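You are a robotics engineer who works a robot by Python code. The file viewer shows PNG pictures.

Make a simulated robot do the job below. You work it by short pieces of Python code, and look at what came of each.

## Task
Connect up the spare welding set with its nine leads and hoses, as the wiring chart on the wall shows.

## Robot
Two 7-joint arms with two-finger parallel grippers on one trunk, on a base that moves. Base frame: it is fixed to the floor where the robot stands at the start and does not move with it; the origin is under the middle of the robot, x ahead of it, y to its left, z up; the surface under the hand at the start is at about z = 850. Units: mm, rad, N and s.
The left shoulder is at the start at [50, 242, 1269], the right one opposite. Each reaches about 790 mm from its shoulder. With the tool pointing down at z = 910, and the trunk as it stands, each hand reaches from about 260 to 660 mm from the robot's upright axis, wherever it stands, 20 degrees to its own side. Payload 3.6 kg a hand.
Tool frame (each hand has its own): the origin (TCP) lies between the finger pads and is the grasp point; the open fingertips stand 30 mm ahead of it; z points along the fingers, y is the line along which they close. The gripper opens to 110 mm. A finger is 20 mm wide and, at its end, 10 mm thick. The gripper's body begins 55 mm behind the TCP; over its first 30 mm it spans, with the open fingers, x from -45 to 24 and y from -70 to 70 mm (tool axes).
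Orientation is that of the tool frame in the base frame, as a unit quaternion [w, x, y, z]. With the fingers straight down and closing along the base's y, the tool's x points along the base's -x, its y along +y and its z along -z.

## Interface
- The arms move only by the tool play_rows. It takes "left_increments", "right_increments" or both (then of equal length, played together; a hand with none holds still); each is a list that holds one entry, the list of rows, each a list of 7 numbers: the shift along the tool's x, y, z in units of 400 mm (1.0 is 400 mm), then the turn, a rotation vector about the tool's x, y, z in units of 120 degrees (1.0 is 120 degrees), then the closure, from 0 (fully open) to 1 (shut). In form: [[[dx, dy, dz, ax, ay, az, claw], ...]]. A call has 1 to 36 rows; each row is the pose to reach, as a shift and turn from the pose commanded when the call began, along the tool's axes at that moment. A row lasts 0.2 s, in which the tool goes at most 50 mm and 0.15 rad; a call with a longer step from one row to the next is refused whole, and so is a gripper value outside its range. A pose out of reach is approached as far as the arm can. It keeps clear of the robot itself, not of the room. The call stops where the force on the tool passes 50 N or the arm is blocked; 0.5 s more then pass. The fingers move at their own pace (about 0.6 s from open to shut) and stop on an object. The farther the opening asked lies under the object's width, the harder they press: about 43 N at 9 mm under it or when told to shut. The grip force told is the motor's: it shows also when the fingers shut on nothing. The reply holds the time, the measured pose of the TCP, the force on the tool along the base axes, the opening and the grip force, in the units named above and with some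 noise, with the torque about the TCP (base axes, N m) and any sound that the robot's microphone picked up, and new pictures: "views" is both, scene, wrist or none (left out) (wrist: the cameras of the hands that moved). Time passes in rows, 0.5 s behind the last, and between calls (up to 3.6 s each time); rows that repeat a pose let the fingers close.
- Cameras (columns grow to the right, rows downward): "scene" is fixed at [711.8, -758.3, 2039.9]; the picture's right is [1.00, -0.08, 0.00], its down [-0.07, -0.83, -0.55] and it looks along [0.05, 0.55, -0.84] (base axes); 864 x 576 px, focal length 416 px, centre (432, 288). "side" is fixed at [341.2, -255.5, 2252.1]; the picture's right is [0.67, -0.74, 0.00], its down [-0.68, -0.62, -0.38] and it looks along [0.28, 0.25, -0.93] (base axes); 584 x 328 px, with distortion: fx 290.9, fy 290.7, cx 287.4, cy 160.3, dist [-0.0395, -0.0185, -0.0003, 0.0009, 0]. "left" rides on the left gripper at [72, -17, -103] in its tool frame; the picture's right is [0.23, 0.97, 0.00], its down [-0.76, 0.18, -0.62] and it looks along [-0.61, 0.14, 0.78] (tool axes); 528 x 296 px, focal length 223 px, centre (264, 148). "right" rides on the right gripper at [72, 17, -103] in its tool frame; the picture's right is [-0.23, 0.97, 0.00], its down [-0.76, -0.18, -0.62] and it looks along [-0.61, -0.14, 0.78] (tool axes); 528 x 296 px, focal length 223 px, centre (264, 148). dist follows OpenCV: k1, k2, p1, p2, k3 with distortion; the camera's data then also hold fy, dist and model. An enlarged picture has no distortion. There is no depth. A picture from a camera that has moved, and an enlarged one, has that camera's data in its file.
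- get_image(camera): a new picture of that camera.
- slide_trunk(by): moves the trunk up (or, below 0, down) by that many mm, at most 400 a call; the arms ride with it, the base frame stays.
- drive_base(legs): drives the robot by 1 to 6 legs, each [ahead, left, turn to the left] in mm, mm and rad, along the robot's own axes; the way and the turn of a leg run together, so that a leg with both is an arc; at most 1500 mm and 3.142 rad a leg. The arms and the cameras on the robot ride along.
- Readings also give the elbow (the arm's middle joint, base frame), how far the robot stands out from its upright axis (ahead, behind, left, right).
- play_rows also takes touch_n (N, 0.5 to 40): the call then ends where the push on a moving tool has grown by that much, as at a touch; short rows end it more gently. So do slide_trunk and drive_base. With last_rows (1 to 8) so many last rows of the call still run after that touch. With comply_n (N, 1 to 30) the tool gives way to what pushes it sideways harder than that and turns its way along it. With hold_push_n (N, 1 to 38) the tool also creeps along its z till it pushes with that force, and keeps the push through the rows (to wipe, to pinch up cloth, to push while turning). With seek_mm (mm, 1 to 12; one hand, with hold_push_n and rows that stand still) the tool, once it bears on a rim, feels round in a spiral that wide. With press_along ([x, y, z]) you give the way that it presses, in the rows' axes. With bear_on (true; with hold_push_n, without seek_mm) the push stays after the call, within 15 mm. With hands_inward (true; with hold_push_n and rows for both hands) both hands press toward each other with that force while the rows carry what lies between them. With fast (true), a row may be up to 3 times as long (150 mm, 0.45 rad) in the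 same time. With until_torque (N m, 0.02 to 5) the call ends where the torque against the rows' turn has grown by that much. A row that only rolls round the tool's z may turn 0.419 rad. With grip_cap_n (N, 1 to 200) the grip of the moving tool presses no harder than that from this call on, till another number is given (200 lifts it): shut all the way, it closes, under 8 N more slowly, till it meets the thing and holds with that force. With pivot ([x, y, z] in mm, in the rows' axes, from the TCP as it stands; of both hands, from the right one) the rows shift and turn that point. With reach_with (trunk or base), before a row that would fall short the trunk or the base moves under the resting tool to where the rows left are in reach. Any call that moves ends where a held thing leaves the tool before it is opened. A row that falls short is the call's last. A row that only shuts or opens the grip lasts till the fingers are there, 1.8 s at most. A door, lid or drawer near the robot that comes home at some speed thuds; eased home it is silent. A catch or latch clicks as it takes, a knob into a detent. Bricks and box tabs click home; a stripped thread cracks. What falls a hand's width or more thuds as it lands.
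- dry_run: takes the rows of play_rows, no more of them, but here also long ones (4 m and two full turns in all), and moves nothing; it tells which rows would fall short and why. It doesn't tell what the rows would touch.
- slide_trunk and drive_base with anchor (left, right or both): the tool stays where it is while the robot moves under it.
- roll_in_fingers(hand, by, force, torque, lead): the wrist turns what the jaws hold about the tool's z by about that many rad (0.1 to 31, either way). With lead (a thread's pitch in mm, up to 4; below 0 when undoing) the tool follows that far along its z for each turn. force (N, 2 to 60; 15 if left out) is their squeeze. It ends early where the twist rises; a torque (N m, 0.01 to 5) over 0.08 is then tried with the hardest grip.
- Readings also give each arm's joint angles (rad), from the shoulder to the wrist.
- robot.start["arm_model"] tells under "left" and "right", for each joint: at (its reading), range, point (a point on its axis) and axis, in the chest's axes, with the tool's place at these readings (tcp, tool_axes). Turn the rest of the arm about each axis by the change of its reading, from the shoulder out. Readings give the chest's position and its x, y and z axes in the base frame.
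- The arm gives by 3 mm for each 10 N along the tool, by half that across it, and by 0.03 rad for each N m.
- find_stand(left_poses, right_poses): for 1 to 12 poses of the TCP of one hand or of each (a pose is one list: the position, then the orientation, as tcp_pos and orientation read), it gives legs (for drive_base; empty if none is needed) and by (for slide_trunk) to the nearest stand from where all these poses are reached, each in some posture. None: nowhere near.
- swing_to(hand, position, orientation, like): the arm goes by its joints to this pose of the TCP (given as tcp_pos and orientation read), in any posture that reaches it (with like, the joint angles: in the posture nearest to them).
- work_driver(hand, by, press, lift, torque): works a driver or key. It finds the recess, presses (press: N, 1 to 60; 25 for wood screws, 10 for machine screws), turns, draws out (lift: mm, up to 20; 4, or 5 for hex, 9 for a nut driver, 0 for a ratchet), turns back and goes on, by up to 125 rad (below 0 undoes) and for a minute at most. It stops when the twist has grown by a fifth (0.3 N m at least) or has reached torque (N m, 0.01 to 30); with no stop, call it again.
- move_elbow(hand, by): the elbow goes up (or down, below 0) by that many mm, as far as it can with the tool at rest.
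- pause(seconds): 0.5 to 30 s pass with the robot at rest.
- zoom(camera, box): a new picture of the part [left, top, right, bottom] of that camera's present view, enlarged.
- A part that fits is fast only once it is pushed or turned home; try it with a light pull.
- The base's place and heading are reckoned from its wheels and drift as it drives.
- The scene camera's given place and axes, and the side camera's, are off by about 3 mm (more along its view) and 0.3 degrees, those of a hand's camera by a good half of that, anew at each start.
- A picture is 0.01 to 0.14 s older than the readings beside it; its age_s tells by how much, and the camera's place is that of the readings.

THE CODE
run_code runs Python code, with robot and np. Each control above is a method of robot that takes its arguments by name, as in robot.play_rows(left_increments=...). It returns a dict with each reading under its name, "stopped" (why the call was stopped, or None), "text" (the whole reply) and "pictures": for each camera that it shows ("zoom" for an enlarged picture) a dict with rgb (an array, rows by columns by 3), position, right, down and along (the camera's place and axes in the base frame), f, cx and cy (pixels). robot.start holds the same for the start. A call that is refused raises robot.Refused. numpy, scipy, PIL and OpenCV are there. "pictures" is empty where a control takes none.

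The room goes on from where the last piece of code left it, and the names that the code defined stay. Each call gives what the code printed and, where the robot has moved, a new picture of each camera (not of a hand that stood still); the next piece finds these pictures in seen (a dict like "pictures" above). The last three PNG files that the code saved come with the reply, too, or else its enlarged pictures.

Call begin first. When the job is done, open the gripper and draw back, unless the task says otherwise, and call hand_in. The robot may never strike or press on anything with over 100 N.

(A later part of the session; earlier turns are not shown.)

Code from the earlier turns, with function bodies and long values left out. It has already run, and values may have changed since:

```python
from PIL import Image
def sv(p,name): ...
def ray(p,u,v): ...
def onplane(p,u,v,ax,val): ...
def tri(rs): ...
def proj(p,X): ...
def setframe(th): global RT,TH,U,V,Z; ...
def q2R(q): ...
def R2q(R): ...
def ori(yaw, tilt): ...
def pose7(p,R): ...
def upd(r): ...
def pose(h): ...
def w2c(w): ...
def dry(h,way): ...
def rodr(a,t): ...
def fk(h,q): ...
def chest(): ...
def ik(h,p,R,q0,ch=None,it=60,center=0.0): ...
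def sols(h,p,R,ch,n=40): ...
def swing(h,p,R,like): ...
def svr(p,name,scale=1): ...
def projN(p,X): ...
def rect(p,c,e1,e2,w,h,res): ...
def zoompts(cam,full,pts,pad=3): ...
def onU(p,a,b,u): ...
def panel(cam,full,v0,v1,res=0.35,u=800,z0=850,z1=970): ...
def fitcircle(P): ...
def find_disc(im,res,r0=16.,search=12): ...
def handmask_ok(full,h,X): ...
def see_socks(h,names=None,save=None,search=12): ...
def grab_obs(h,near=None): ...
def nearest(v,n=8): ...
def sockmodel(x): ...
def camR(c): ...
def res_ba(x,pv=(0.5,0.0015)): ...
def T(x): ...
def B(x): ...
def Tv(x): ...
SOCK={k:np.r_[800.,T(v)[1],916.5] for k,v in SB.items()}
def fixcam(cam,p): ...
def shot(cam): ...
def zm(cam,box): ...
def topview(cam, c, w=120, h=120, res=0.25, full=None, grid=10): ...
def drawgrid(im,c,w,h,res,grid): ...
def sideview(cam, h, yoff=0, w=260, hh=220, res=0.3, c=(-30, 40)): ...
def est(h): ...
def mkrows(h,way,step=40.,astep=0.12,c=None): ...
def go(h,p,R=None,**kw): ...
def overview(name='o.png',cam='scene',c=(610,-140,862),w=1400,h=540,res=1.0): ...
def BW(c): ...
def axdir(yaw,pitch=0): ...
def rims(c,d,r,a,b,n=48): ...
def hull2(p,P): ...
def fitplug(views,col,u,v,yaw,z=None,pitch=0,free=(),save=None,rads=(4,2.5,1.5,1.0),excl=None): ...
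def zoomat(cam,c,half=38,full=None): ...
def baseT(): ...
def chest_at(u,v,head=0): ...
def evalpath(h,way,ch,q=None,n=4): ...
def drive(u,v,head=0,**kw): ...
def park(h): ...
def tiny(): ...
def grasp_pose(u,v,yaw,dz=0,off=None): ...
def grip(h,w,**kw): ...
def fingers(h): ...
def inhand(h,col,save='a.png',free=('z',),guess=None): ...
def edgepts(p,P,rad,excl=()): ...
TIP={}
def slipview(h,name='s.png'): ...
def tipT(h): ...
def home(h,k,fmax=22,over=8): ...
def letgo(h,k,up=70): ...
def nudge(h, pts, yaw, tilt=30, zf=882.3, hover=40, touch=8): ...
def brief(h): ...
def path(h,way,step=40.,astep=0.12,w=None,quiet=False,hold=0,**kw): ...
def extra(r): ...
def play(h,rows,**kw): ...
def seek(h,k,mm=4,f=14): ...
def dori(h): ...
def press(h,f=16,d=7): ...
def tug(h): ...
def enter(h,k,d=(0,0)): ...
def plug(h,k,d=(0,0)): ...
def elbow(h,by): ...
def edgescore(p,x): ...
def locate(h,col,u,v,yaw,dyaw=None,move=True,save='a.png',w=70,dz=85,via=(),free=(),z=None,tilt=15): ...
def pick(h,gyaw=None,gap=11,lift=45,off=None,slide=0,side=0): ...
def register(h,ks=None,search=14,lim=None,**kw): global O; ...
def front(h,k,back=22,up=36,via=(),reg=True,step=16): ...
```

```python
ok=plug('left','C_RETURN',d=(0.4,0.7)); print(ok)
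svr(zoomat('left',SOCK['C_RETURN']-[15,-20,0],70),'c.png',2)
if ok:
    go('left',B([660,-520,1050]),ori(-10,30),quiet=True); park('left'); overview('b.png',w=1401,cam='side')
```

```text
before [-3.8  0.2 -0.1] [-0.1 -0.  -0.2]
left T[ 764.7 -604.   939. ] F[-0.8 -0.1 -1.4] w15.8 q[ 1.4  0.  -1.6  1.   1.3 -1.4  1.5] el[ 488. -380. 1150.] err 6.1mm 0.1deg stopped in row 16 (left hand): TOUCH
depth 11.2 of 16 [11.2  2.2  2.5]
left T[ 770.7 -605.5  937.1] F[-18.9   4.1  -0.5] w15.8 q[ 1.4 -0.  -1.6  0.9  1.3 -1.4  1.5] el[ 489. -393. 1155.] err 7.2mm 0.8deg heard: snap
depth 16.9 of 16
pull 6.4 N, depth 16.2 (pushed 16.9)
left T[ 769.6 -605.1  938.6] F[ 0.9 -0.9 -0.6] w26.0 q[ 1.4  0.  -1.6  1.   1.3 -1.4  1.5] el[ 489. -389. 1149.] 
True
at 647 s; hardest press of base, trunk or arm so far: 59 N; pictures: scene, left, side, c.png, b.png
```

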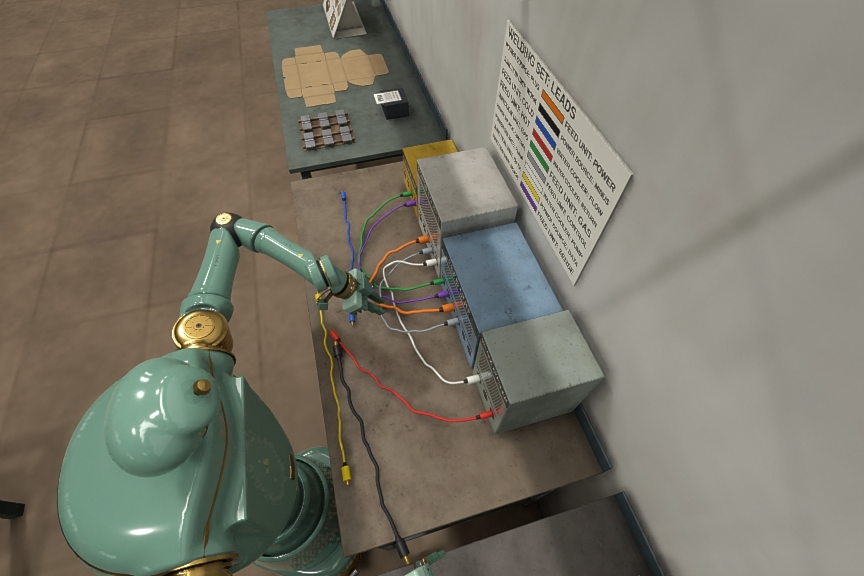

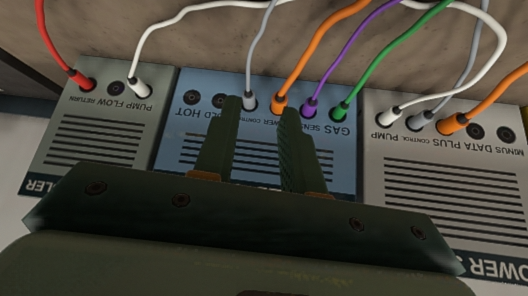

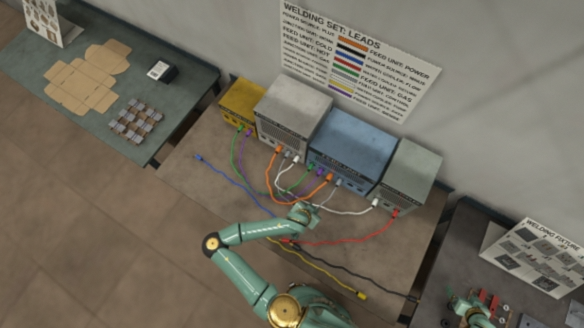

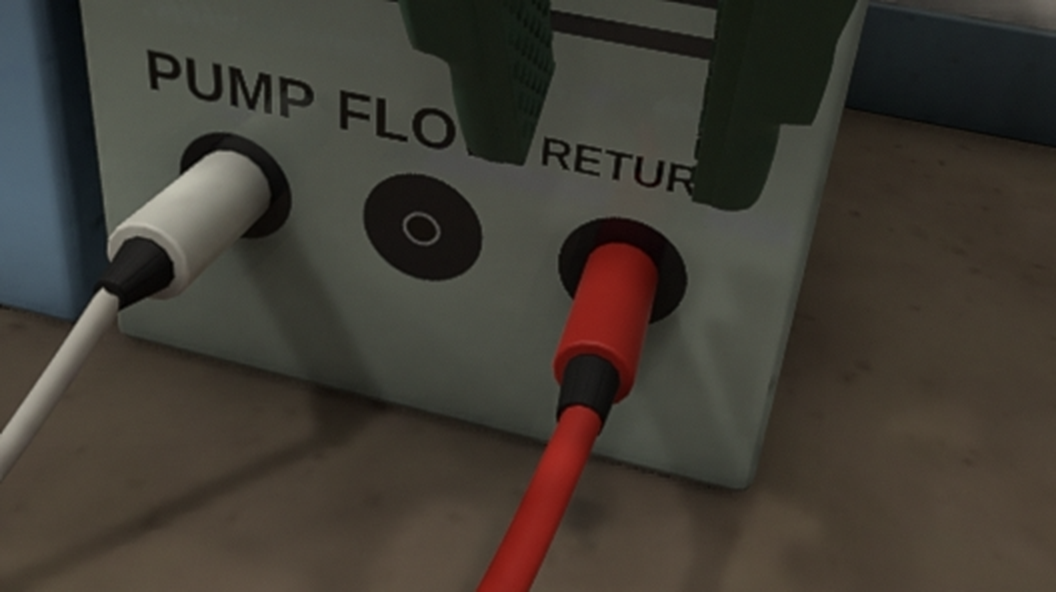

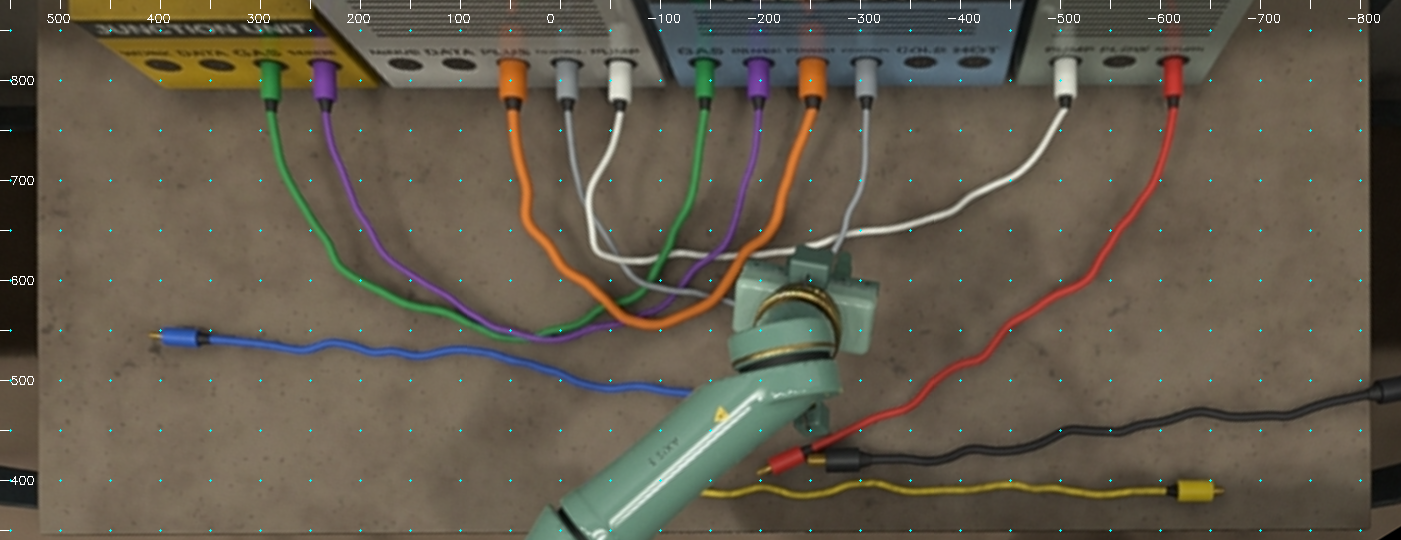

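```python
Q0=[1.4,0.8,-1.6,1.8,1.5,-1.2,0.3]
for ub,vb in ((125,-250),(30,-250),(30,-100),(-30,-200)):
    w=[(B([450,-280,980]),ori(70,15)),(B([425,-238,882]),ori(108,30)),(B([500,-300,970]),ori(70,30))]
    print(ub,vb,[tuple(float(a) for a in o) for o in evalpath('right',w,chest_at(ub,vb),q=Q0)])
print([tuple(float(a) for a in o) for o in evalpath('right',[(B([600,-380,980]),ori(40,30)),(B([770,-414,936]),ori(0,30))],chest_at(125,-200),q=Q0)])
```

```text
125 -250 [(0.0, 0.24, 2.27, 1169.0), (0.0, 0.48, 2.04, 1054.0), (0.0, 0.28, 2.23, 1104.0)]
30 -250 [(0.0, 0.58, 1.94, 1173.0), (0.0, 0.81, 1.7, 1067.0), (0.0, 0.64, 1.87, 1117.0)]
30 -100 [(0.0, 0.42, 2.09, 1185.0), (0.0, 0.67, 1.85, 1100.0), (0.0, 0.6, 1.92, 1146.0)]
-30 -200 [(0.0, 0.75, 1.77, 1176.0), (0.0, 0.86, 1.51, 1077.0), (0.0, 0.87, 1.64, 1124.0)]
[(0.0, 0.43, 2.08, 1167.0), (0.0, 0.97, 1.33, 1133.0)]
at 647 s; hardest press of base, trunk or arm so far: 59 N; pictures: none, as the robot has not moved
```

```python
drive(30,-170)
go('right',B([600,-390,1010]),ori(0,35),w=100,quiet=True)
register('right',['F_COLD','F_HOT','C_FLOW'],search=18)
go('right',B([500,-330,1010]),ori(45,25),quiet=True); elbow('right',70)
x=locate('right','red',421,-226,118,dyaw=-35,w=90,dz=100,tilt=8); print(brief('right'))
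im,_=topview('right',[425,-235,860],200,130,0.2,grid=10); Image.fromarray(im).save('b.png')
```

```text
base [  31.5 -166.2    0. ] -1.28  
register right n=2 du 0.05 dv 1.05 dyaw 0.00 dz 0.31 rms 0.14
right T[ 502.  -328.7 1010.1] F[-0.2  0.   0. ] w99.6 q[ 1.4  0.9 -1.4  2.1  1.7 -1.5  0.8] el[ 301. -638. 1170.] 
plug red [ 422.2 -226.9  861.4  113.9   -0. ] rms 0.47
right T[ 419.2 -249.8  982.4] F[-0.5 -0.3  0. ] w89.6 q[ 1.5  0.6 -1.5  2.1  1.9 -1.7  0.6] el[ 359. -563. 1173.]
at 657 s; hardest press of base, trunk or arm so far: 59 N; pictures: scene, right, left, side, a.png, b.png
```

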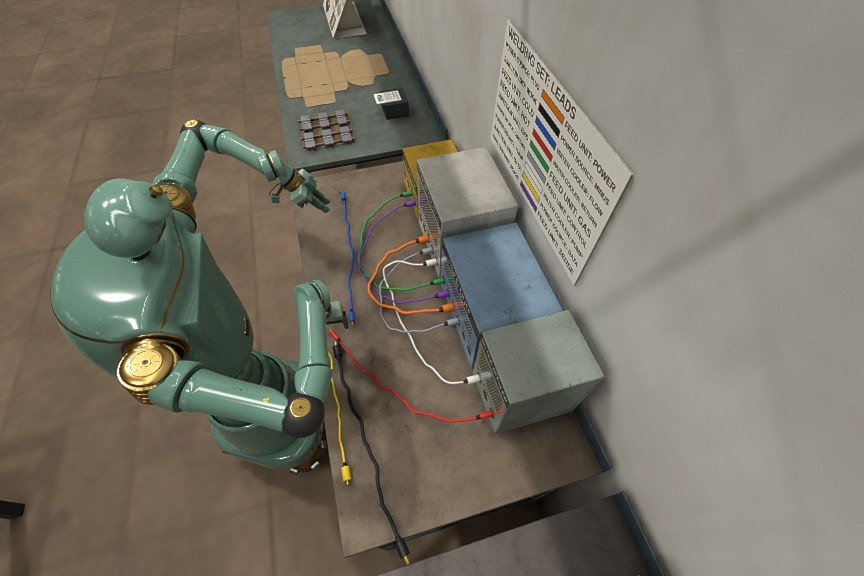

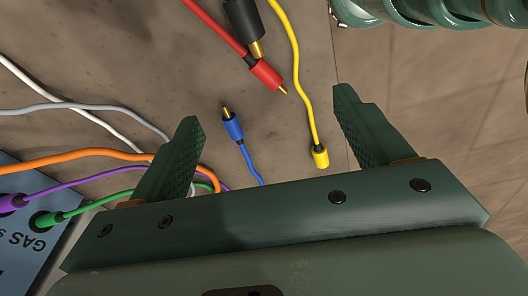

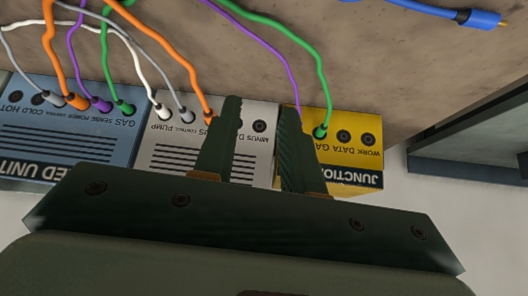

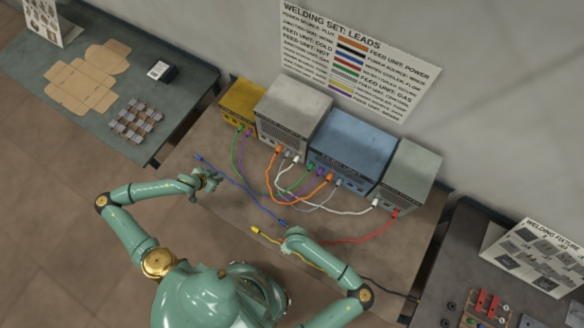

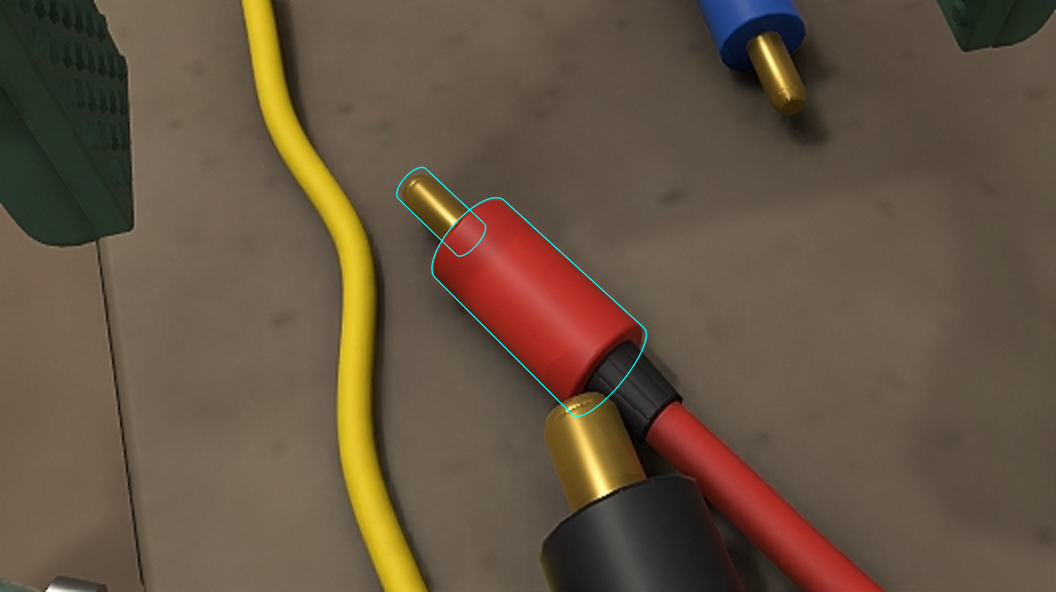

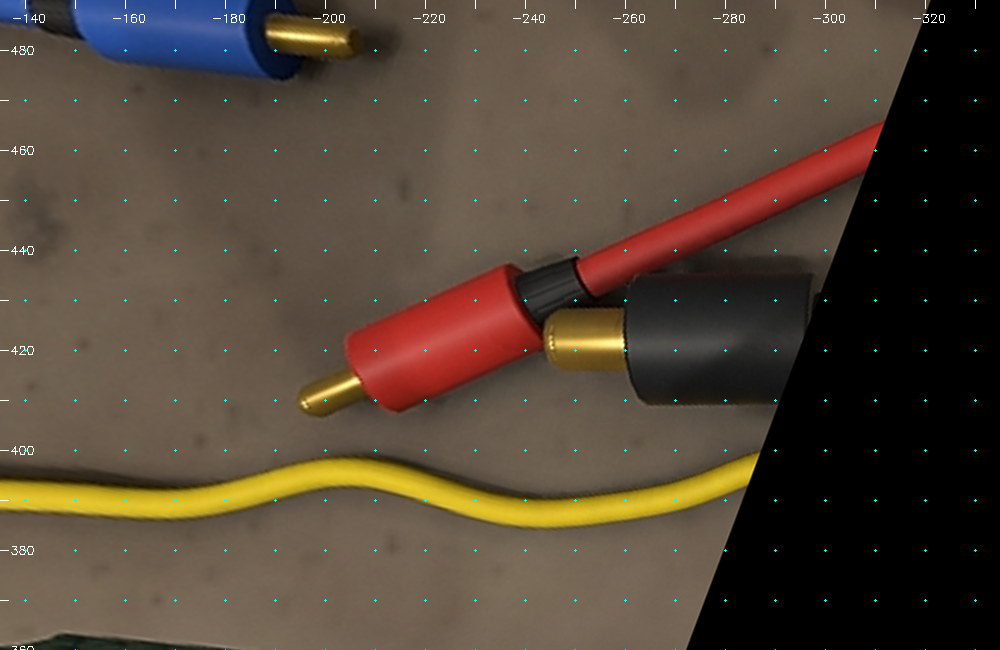

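```python
ok=pick('right',gyaw=110,gap=7.5,lift=0,off=11.5)
if ok:
    p,R_=pose('right'); path('right',[(p+Z*20+U*6,R_),(p+Z*70+U*30-V*20,R_)],step=8)
    slipview('right')
```

```text
right T[ 425.5 -237.2  880.1] F[-0.5 -0.4  1. ] w26.9 q[ 1.   0.6 -1.3  1.8  1.8 -1.4 -0.5] el[ 306. -572. 1072.] err 2.3mm 0.1deg stopped in row 9 (right hand): TOUCH
right T[ 427.1 -237.8  883.2] F[ 0.5 -0.2  0.6] w16.4 q[ 1.   0.6 -1.3  1.8  1.8 -1.4 -0.5] el[ 308. -574. 1070.] 
touch z 880.1 tip [ 45.    0.  -21.1]
right T[ 457.4 -257.   953.3] F[ 0.2 -0.2 -0.8] w16.4 q[ 1.2  0.7 -1.3  1.8  2.1 -1.5 -0.5] el[ 326. -585. 1113.] err 0.9mm 0.3deg
at 667 s; hardest press of base, trunk or arm so far: 59 N; pictures: scene, right, side, s.png
```

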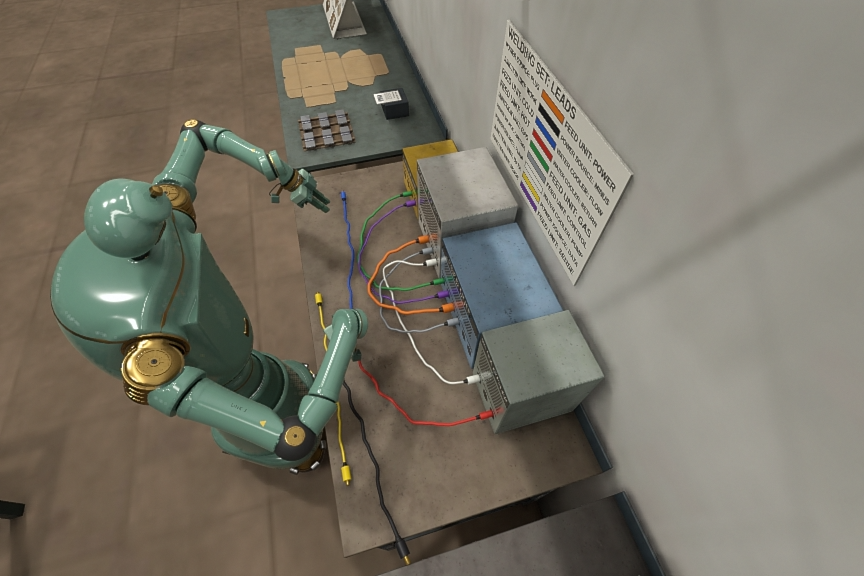

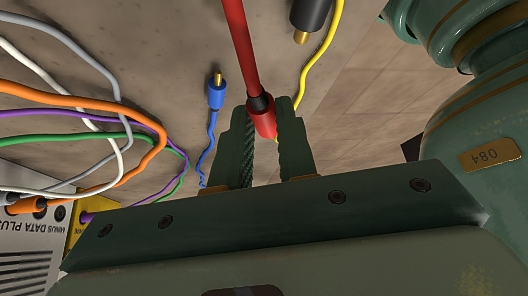

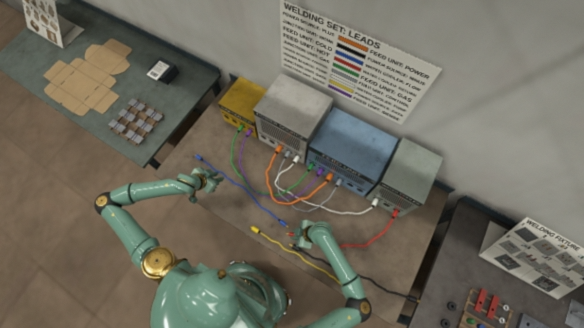

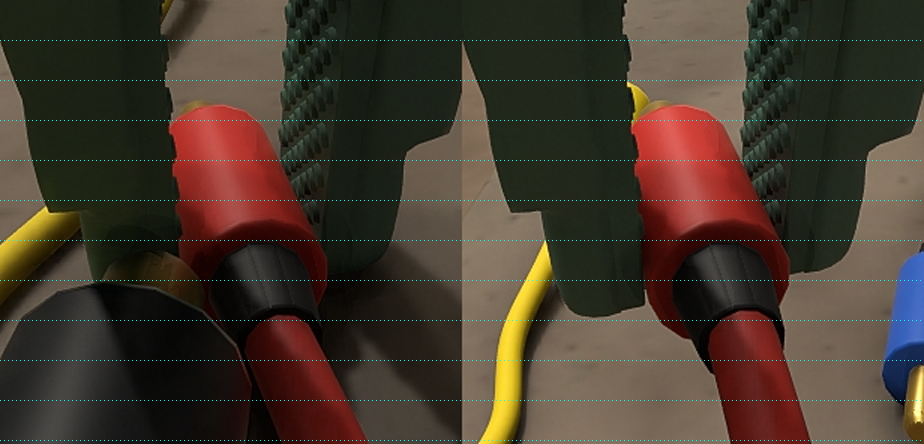

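```python
TIP['right'][2]=-20.3
path('right',[(B([560,-270,990]),ori(75,30))],step=14,astep=0.08)
drive(125,-170,touch_n=12); print(brief('right'))
path('right',[(B([700,-330,1000]),ori(35,30)),(B([715,-414,985]),ori(0,30))],step=14,astep=0.08)
register('right',['F_COLD','C_FLOW'],search=16,save='c.png')
front('right','F_HOT',reg=False); register('right',['F_COLD','C_FLOW'],yaw=False)
slipview('right'); overview('b.png',w=1401,cam='side');
```

```text
right T[ 559.1 -269.8  990.6] F[-0.9  0.5 -0.9] w16.4 q[ 1.3  0.6 -1.3  1.6  1.9 -1.4 -0. ] el[ 342. -580. 1138.] err 1.1mm 0.3deg 
base [ 124.3 -171.5    0. ] -1.23  
right T[ 654.  -272.8  991.2] F[-0.1 -0.6  0.2] w16.4 q[ 1.3  0.6 -1.3  1.6  1.9 -1.4 -0. ] el[ 436. -575. 1139.]
right T[ 714.5 -414.5  983.8] F[ 0.8  0.7 -0.7] w16.4 q[ 1.3  0.8 -1.3  1.7  1.4 -1.5  1.4] el[ 411. -618. 1150.] err 1.4mm 0.2deg 
register right n=2 du 1.01 dv -0.01 dyaw -0.08 dz -0.06 rms 0.12
register right n=2 du 0.08 dv 1.27 dyaw -0.00 dz -0.04 rms 0.28
at 677 s; hardest press of base, trunk or arm so far: 59 N; pictures: scene, right, left, side, c.png, s.png, b.png
```

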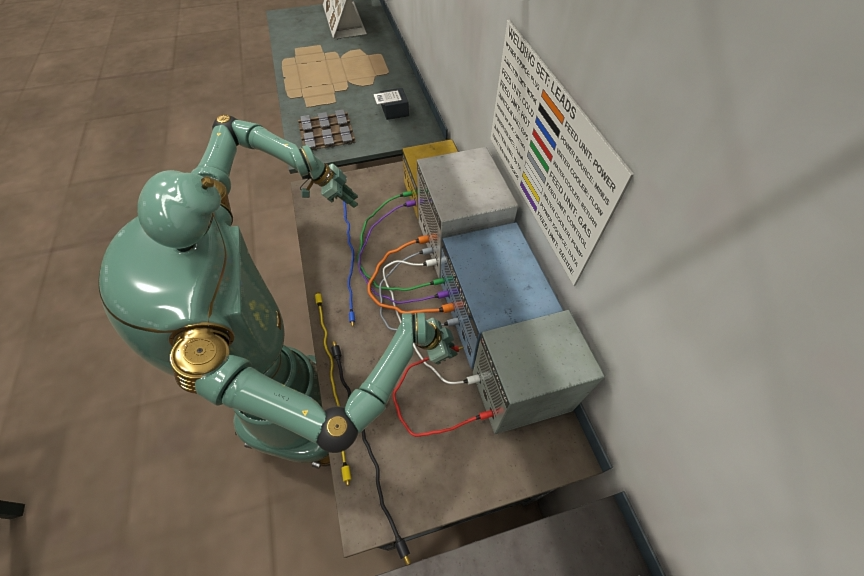

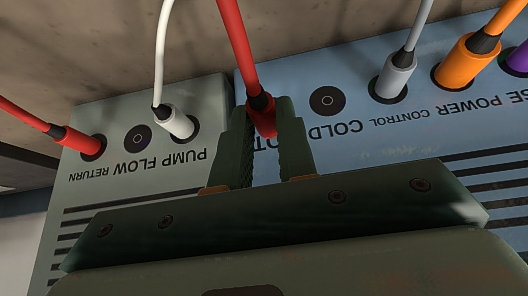

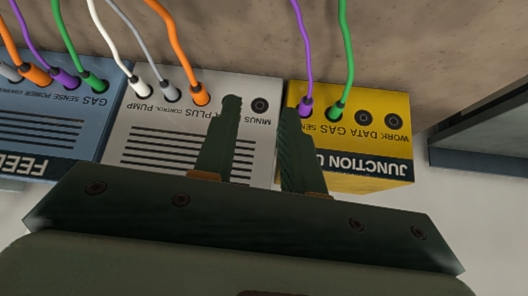

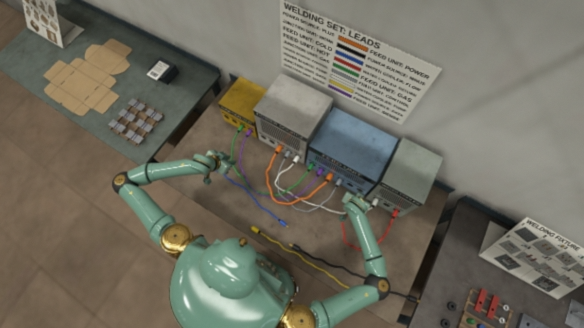

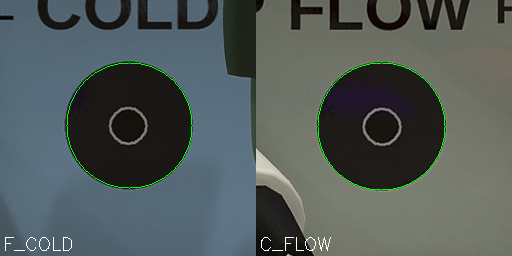

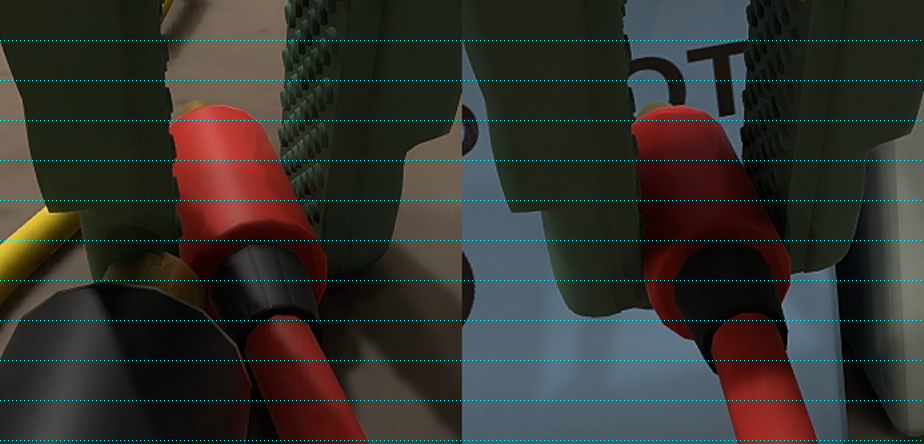

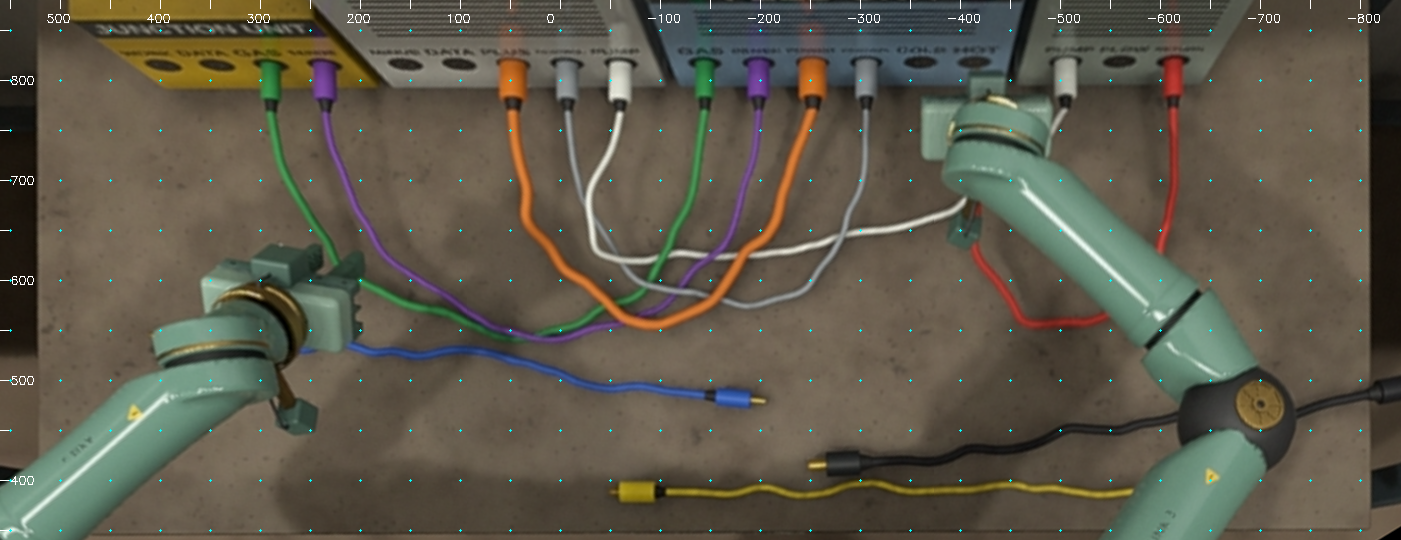

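```python
ok=plug('right','F_HOT',d=(0,0.6)); print(ok)
svr(zoomat('right',SOCK['F_HOT']-[15,0,0],70),'c.png',2)
if ok:
    park('right')
    x=locate('left','blue',483,-171,-97,dyaw=30,via=[(B([540,0,1030]),ori(-40,25))],w=80,dz=90); print(brief('left'))
```

```text
before [-4.3  0.1  0.3] [-0.3 -0.2 -0.3]
right T[ 762.3 -414.4  937.9] F[-4.5 -2.6  0.6] w16.4 q[ 1.3  0.6 -1.3  1.4  1.3 -1.3  1.2] el[ 433. -580. 1130.] err 9.8mm 0.6deg stopped in row 13 (right hand): TOUCH
depth 7.2 of 16 [ 7.2 -0.7  1.1]
right T[ 768.6 -414.8  937.1] F[-9.7 -3.1  2.6] w16.4 q[ 1.3  0.6 -1.3  1.3  1.3 -1.3  1.1] el[ 440. -572. 1130.] err 10.4mm 0.7deg heard: snap | stopped in row 20 (right hand): TOUCH
depth 13.3 of 16
pull 3.7 N, depth 13.2 (pushed 13.3)
right T[ 768.6 -413.   937.5] F[ 0.1 -0.5  0.7] w25.5 q[ 1.3  0.6 -1.3  1.3  1.3 -1.3  1.2] el[ 434. -574. 1128.] 
True
plug blue [ 484.9 -174.9  861.4  -96.1   -0. ] rms 0.28
left T[ 473.8 -147.1  968.6] F[-0.5 -0.  -0.5] w79.9 q[ 1.5  0.5 -1.6  2.2  1.7 -1.6  1.1] el[ 476.  185. 1162.]
at 700 s; hardest press of base, trunk or arm so far: 59 N; pictures: scene, right, left, side, c.png, a.png
```

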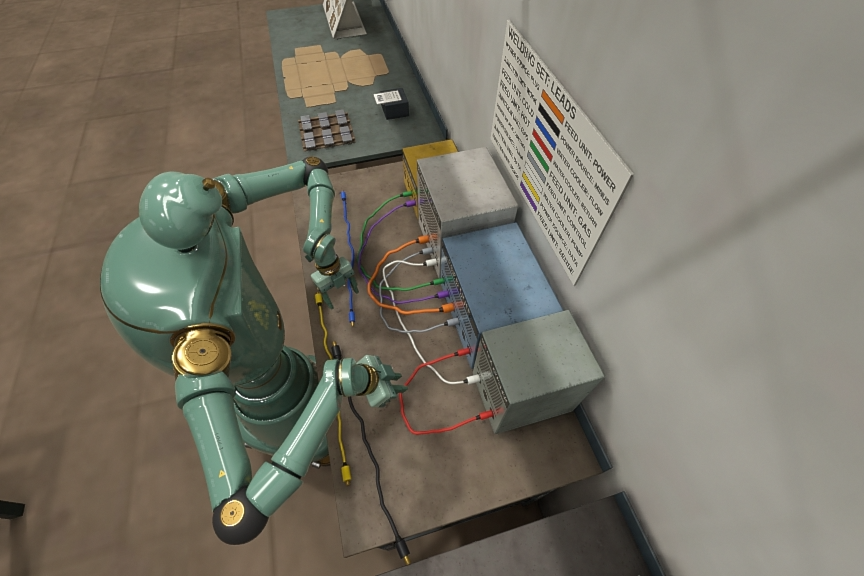

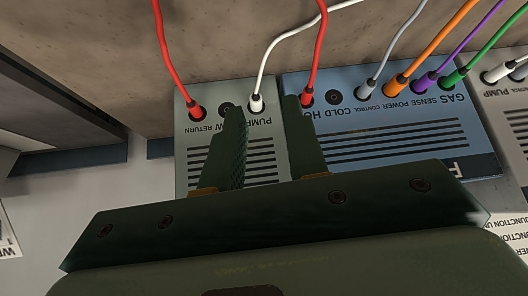

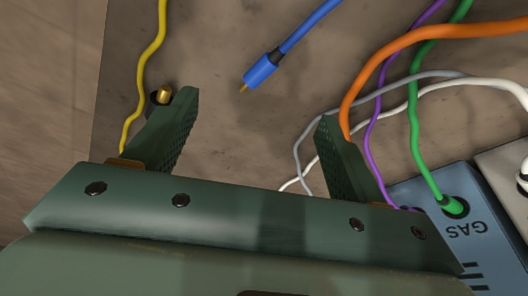

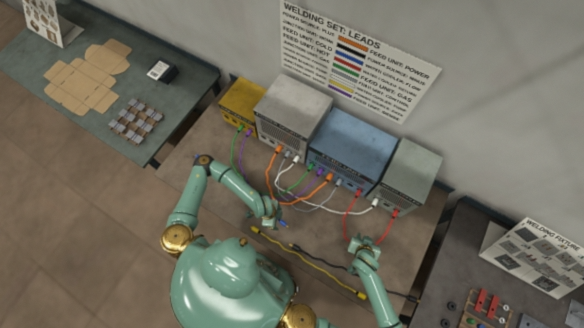

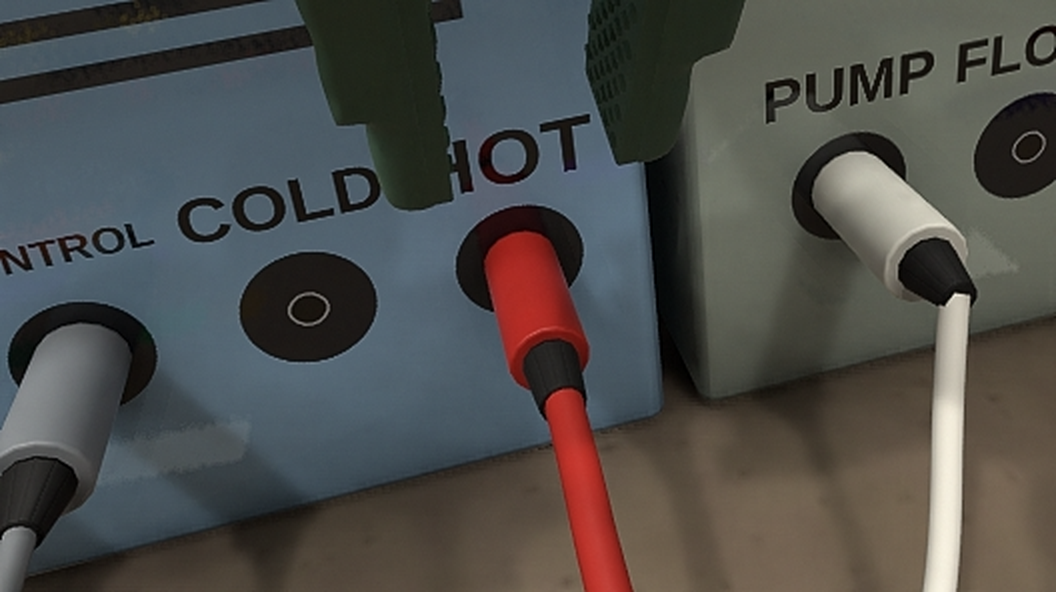

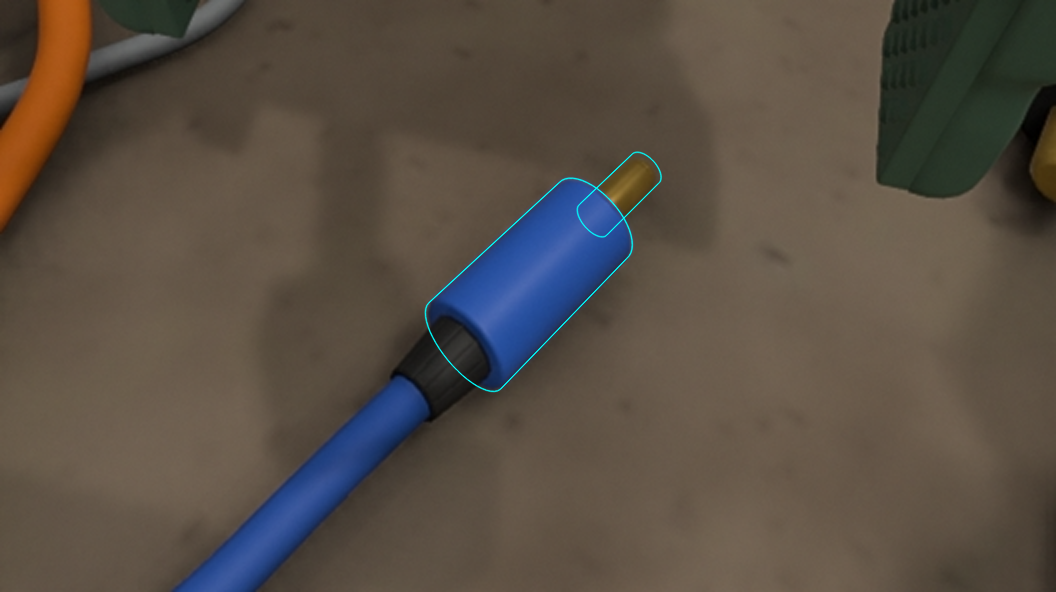

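```python
ok=pick('left',gap=11,lift=45)
if ok:
    path('left',[(B([478,-260,940]),ori(-88,30))],step=16)
    r=drive(125,-400,touch_n=12)
    overview('a.png',w=1401,cam='side')
    path('left',[(B([500,-490,940]),ori(-86,30))],step=16)
    r=drive(125,-590,touch_n=12)
    print(brief('left')); overview('b.png',w=1401,cam='side')
```

```text
left T[ 487.1 -163.4  881.2] F[0.4 0.2 2.5] w28.6 q[ 1.1  0.6 -1.5  2.   1.5 -1.2  0. ] el[ 429.  213. 1078.] err 3.4mm 0.1deg stopped in row 8 (left hand): TOUCH
left T[ 485.7 -164.1  882.1] F[0.3 0.1 0.5] w16.2 q[ 1.1  0.6 -1.5  2.   1.5 -1.2  0. ] el[ 429.  209. 1075.] 
touch z 881.2 tip [ 43.8   0.  -20.2]
left T[ 479.9 -260.2  939.9] F[-0.4  0.8  0.5] w16.0 q[ 1.2  0.3 -1.5  2.   1.5 -1.3  0.5] el[ 472.  122. 1096.] err 1.9mm 0.2deg 
base [ 128.1 -403.1    0. ] -1.09  
left T[ 500.7 -488.1  939.9] F[-0.8  0.2 -1.1] w16.0 q[ 1.3  0.3 -1.5  1.9  1.5 -1.3  0.5] el[ 473. -105. 1099.] err 2.1mm 0.4deg 
base [ 127.6 -589.6    0. ] -1.15  
left T[ 497.8 -674.7  939.6] F[ 0.1 -0.5  0.1] w16.0 q[ 1.3  0.3 -1.5  1.9  1.5 -1.3  0.5] el[ 471. -296. 1097.]
at 720 s; hardest press of base, trunk or arm so far: 59 N; pictures: scene, right, left, side, a.png, b.png
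```

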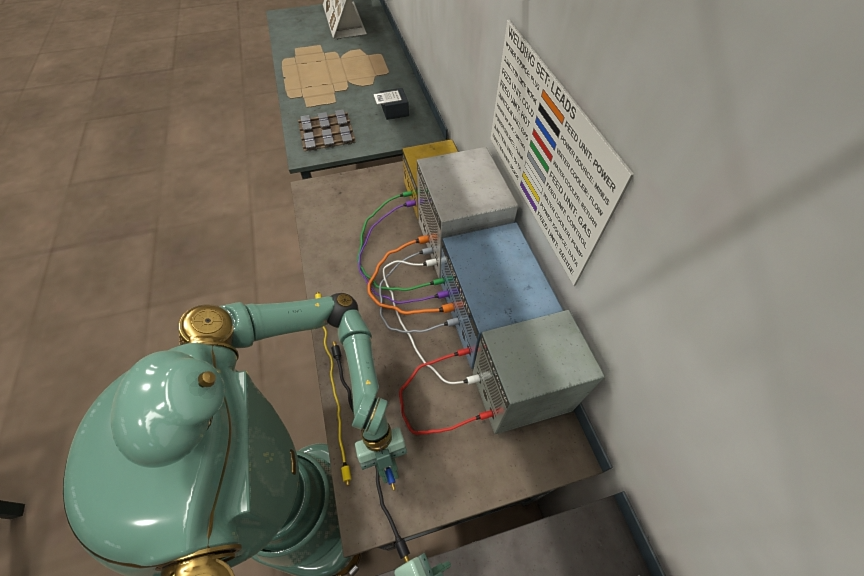

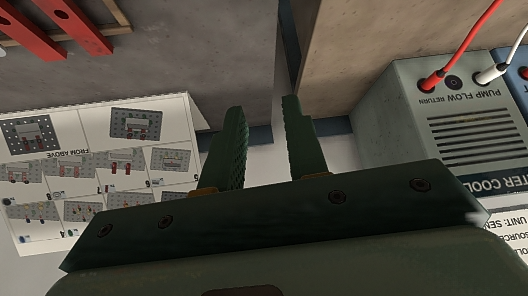

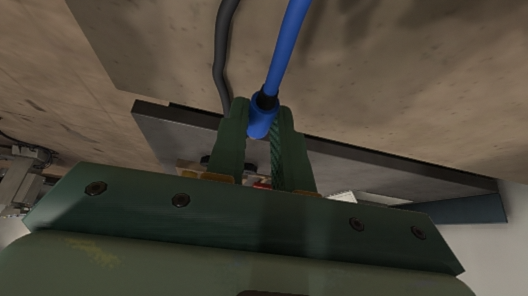

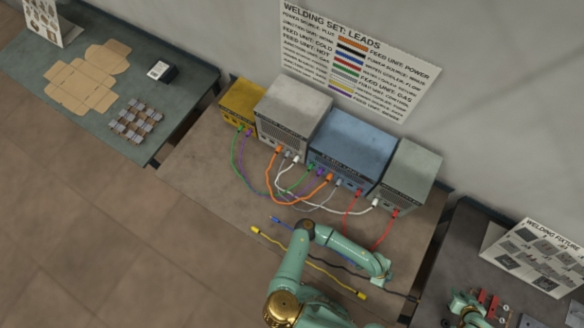

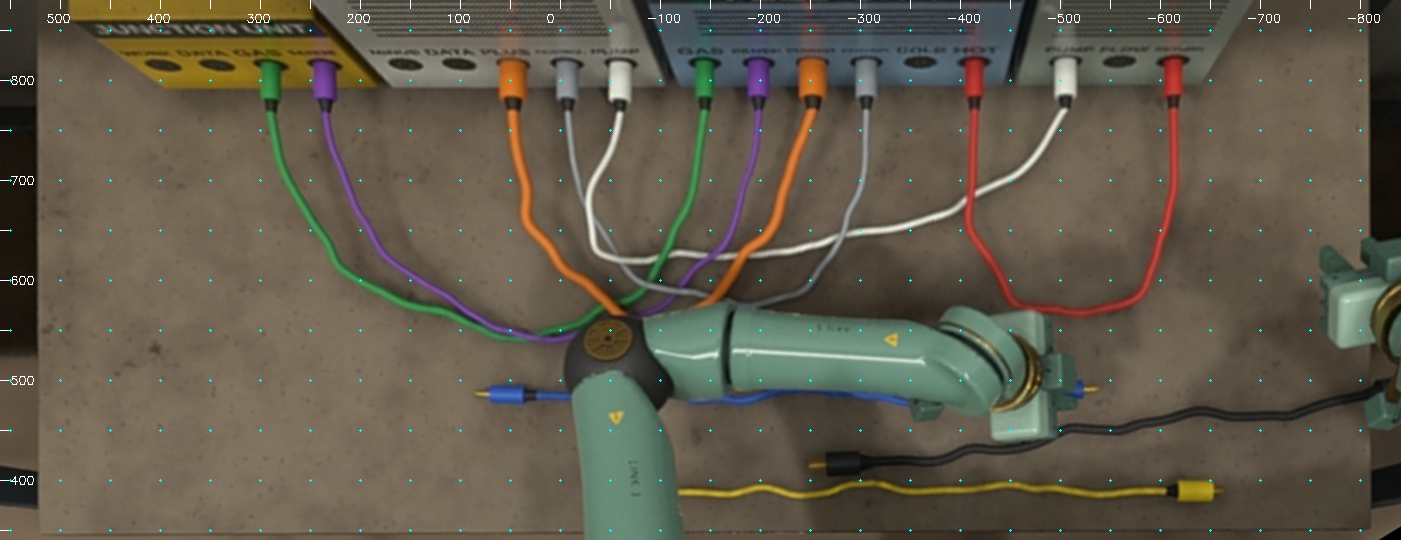

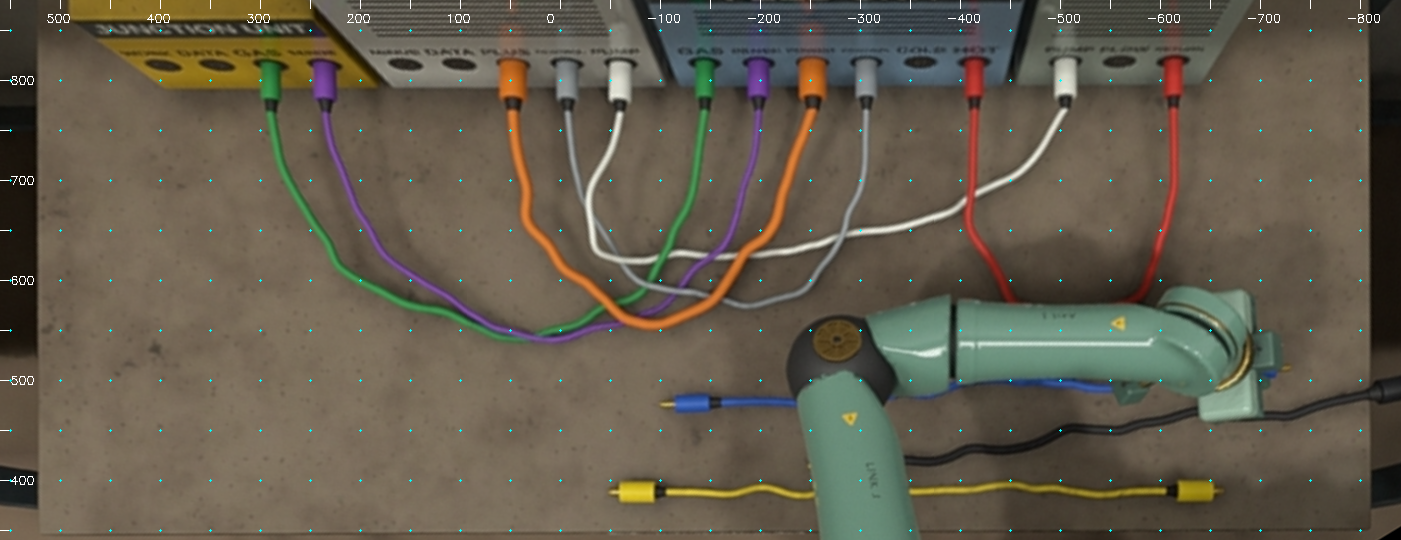

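```python
path('left',[(B([520,-670,1005]),ori(-82,30)),(B([610,-640,1015]),ori(-60,30)),(B([690,-590,1005]),ori(-25,30)),(B([712,-520,1000]),ori(0,30))],step=14,astep=0.08)
register('left',['C_FLOW','F_COLD'],search=16,save='c.png')
slipview('left'); overview('b.png',w=1401,cam='side');
```

```text
left T[ 712.  -520.2  999.9] F[ 0.5  0.6 -0.6] w16.1 q[ 1.5  0.4 -1.5  1.6  1.4 -1.7  1.8] el[ 486. -261. 1173.] err 0.2mm 0.2deg 
register left n=2 du -0.35 dv -5.39 dyaw -0.32 dz -0.68 rms 0.42
at 726 s; hardest press of base, trunk or arm so far: 59 N; pictures: scene, left, side, c.png, s.png, b.png
```

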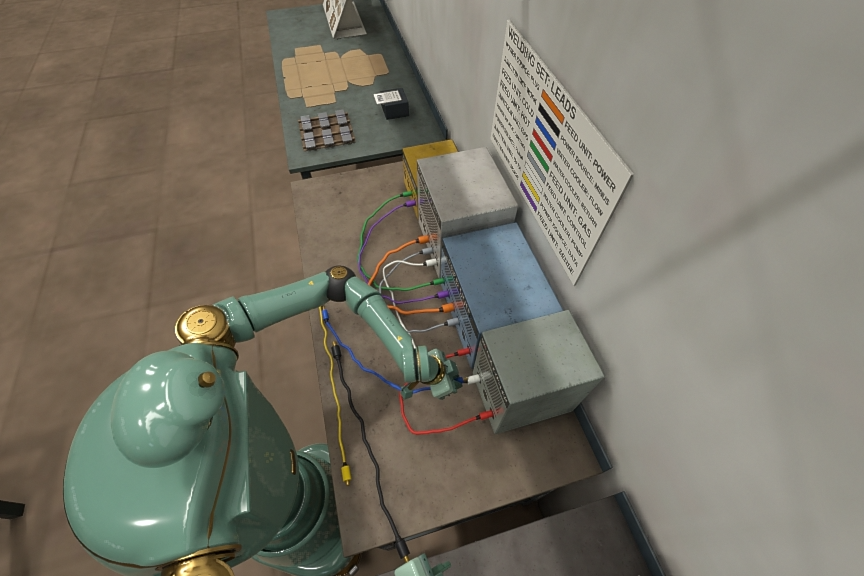

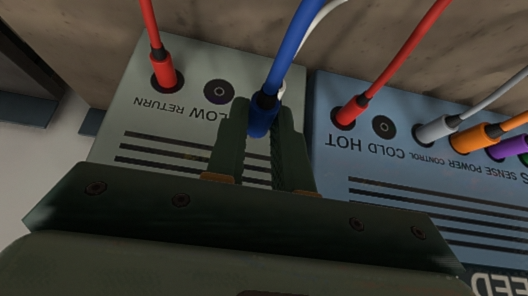

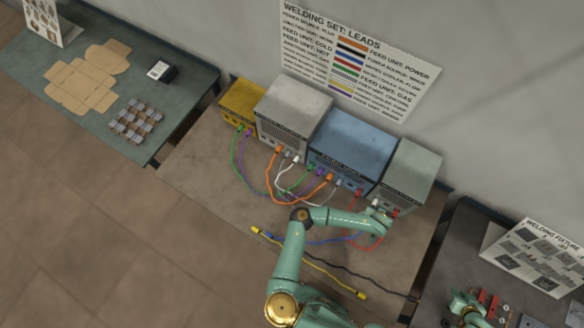

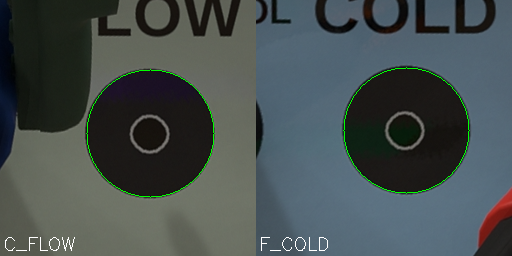

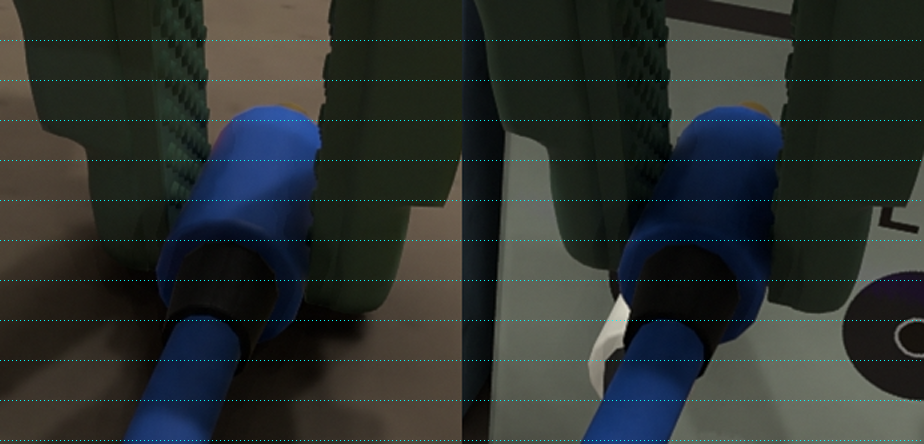

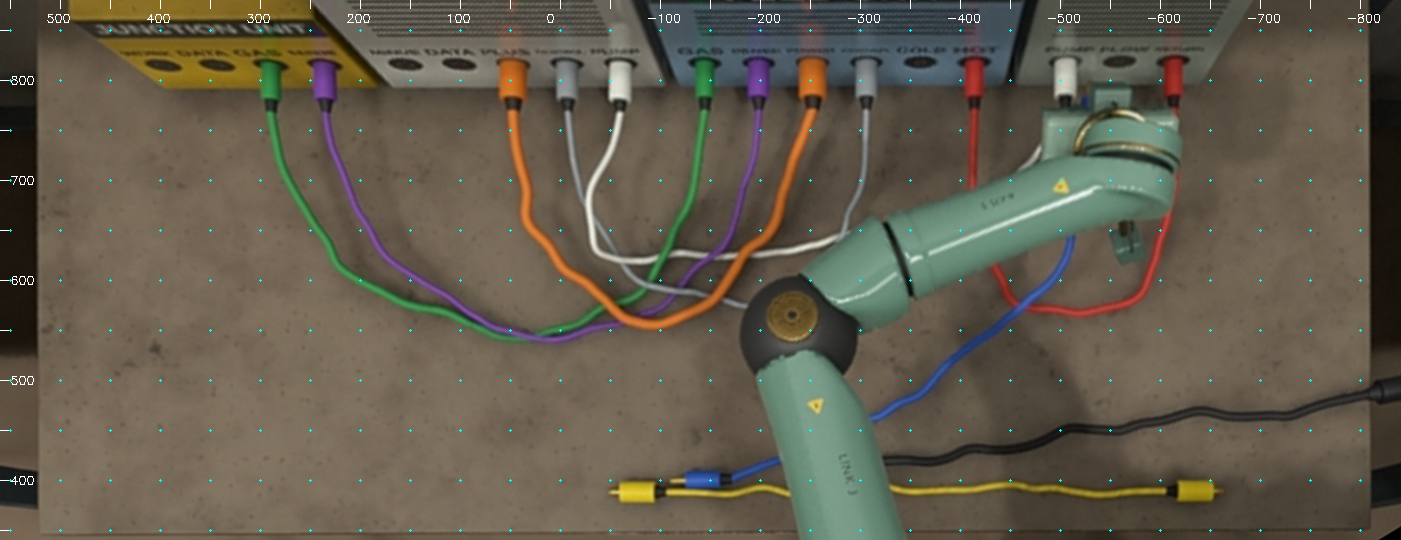

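```python
front('left','C_FLOW',reg=False,step=10)
ok=plug('left','C_FLOW',d=(0.6,0.6)); print(ok)
svr(zoomat('left',SOCK['C_FLOW']-[15,0,0],70),'c.png',2)
if ok:
    go('left',B([660,-500,1050]),ori(-10,30),quiet=True); park('left'); overview('b.png',w=1401)
```

```text
before [-5.1  1.   0.4] [ 0.  -0.   0.2]
left T[ 763.3 -552.4  938.2] F[-2.1  2.6  0.9] w16.1 q[ 1.4  0.2 -1.5  1.2  1.2 -1.4  1.5] el[ 491. -328. 1141.] err 10.1mm 0.4deg stopped in row 13 (left hand): TOUCH
depth 7.1 of 16 [7.1 2.1 1.6]
left T[ 770.7 -554.   937.3] F[-8.   4.8  4.2] w16.1 q[ 1.4  0.1 -1.5  1.1  1.3 -1.4  1.5] el[ 495. -334. 1138.] err 9.7mm 0.8deg heard: snap | stopped in row 20 (left hand): TOUCH
depth 14.2 of 16
pull 5.3 N, depth 14.1 (pushed 14.2)
left T[ 769.9 -553.2  937.5] F[-0.3 -0.   0.4] w26.1 q[ 1.4  0.1 -1.5  1.1  1.3 -1.4  1.5] el[ 492. -332. 1136.] 
True
at 750 s; hardest press of base, trunk or arm so far: 59 N; pictures: scene, left, side, c.png, b.png
```

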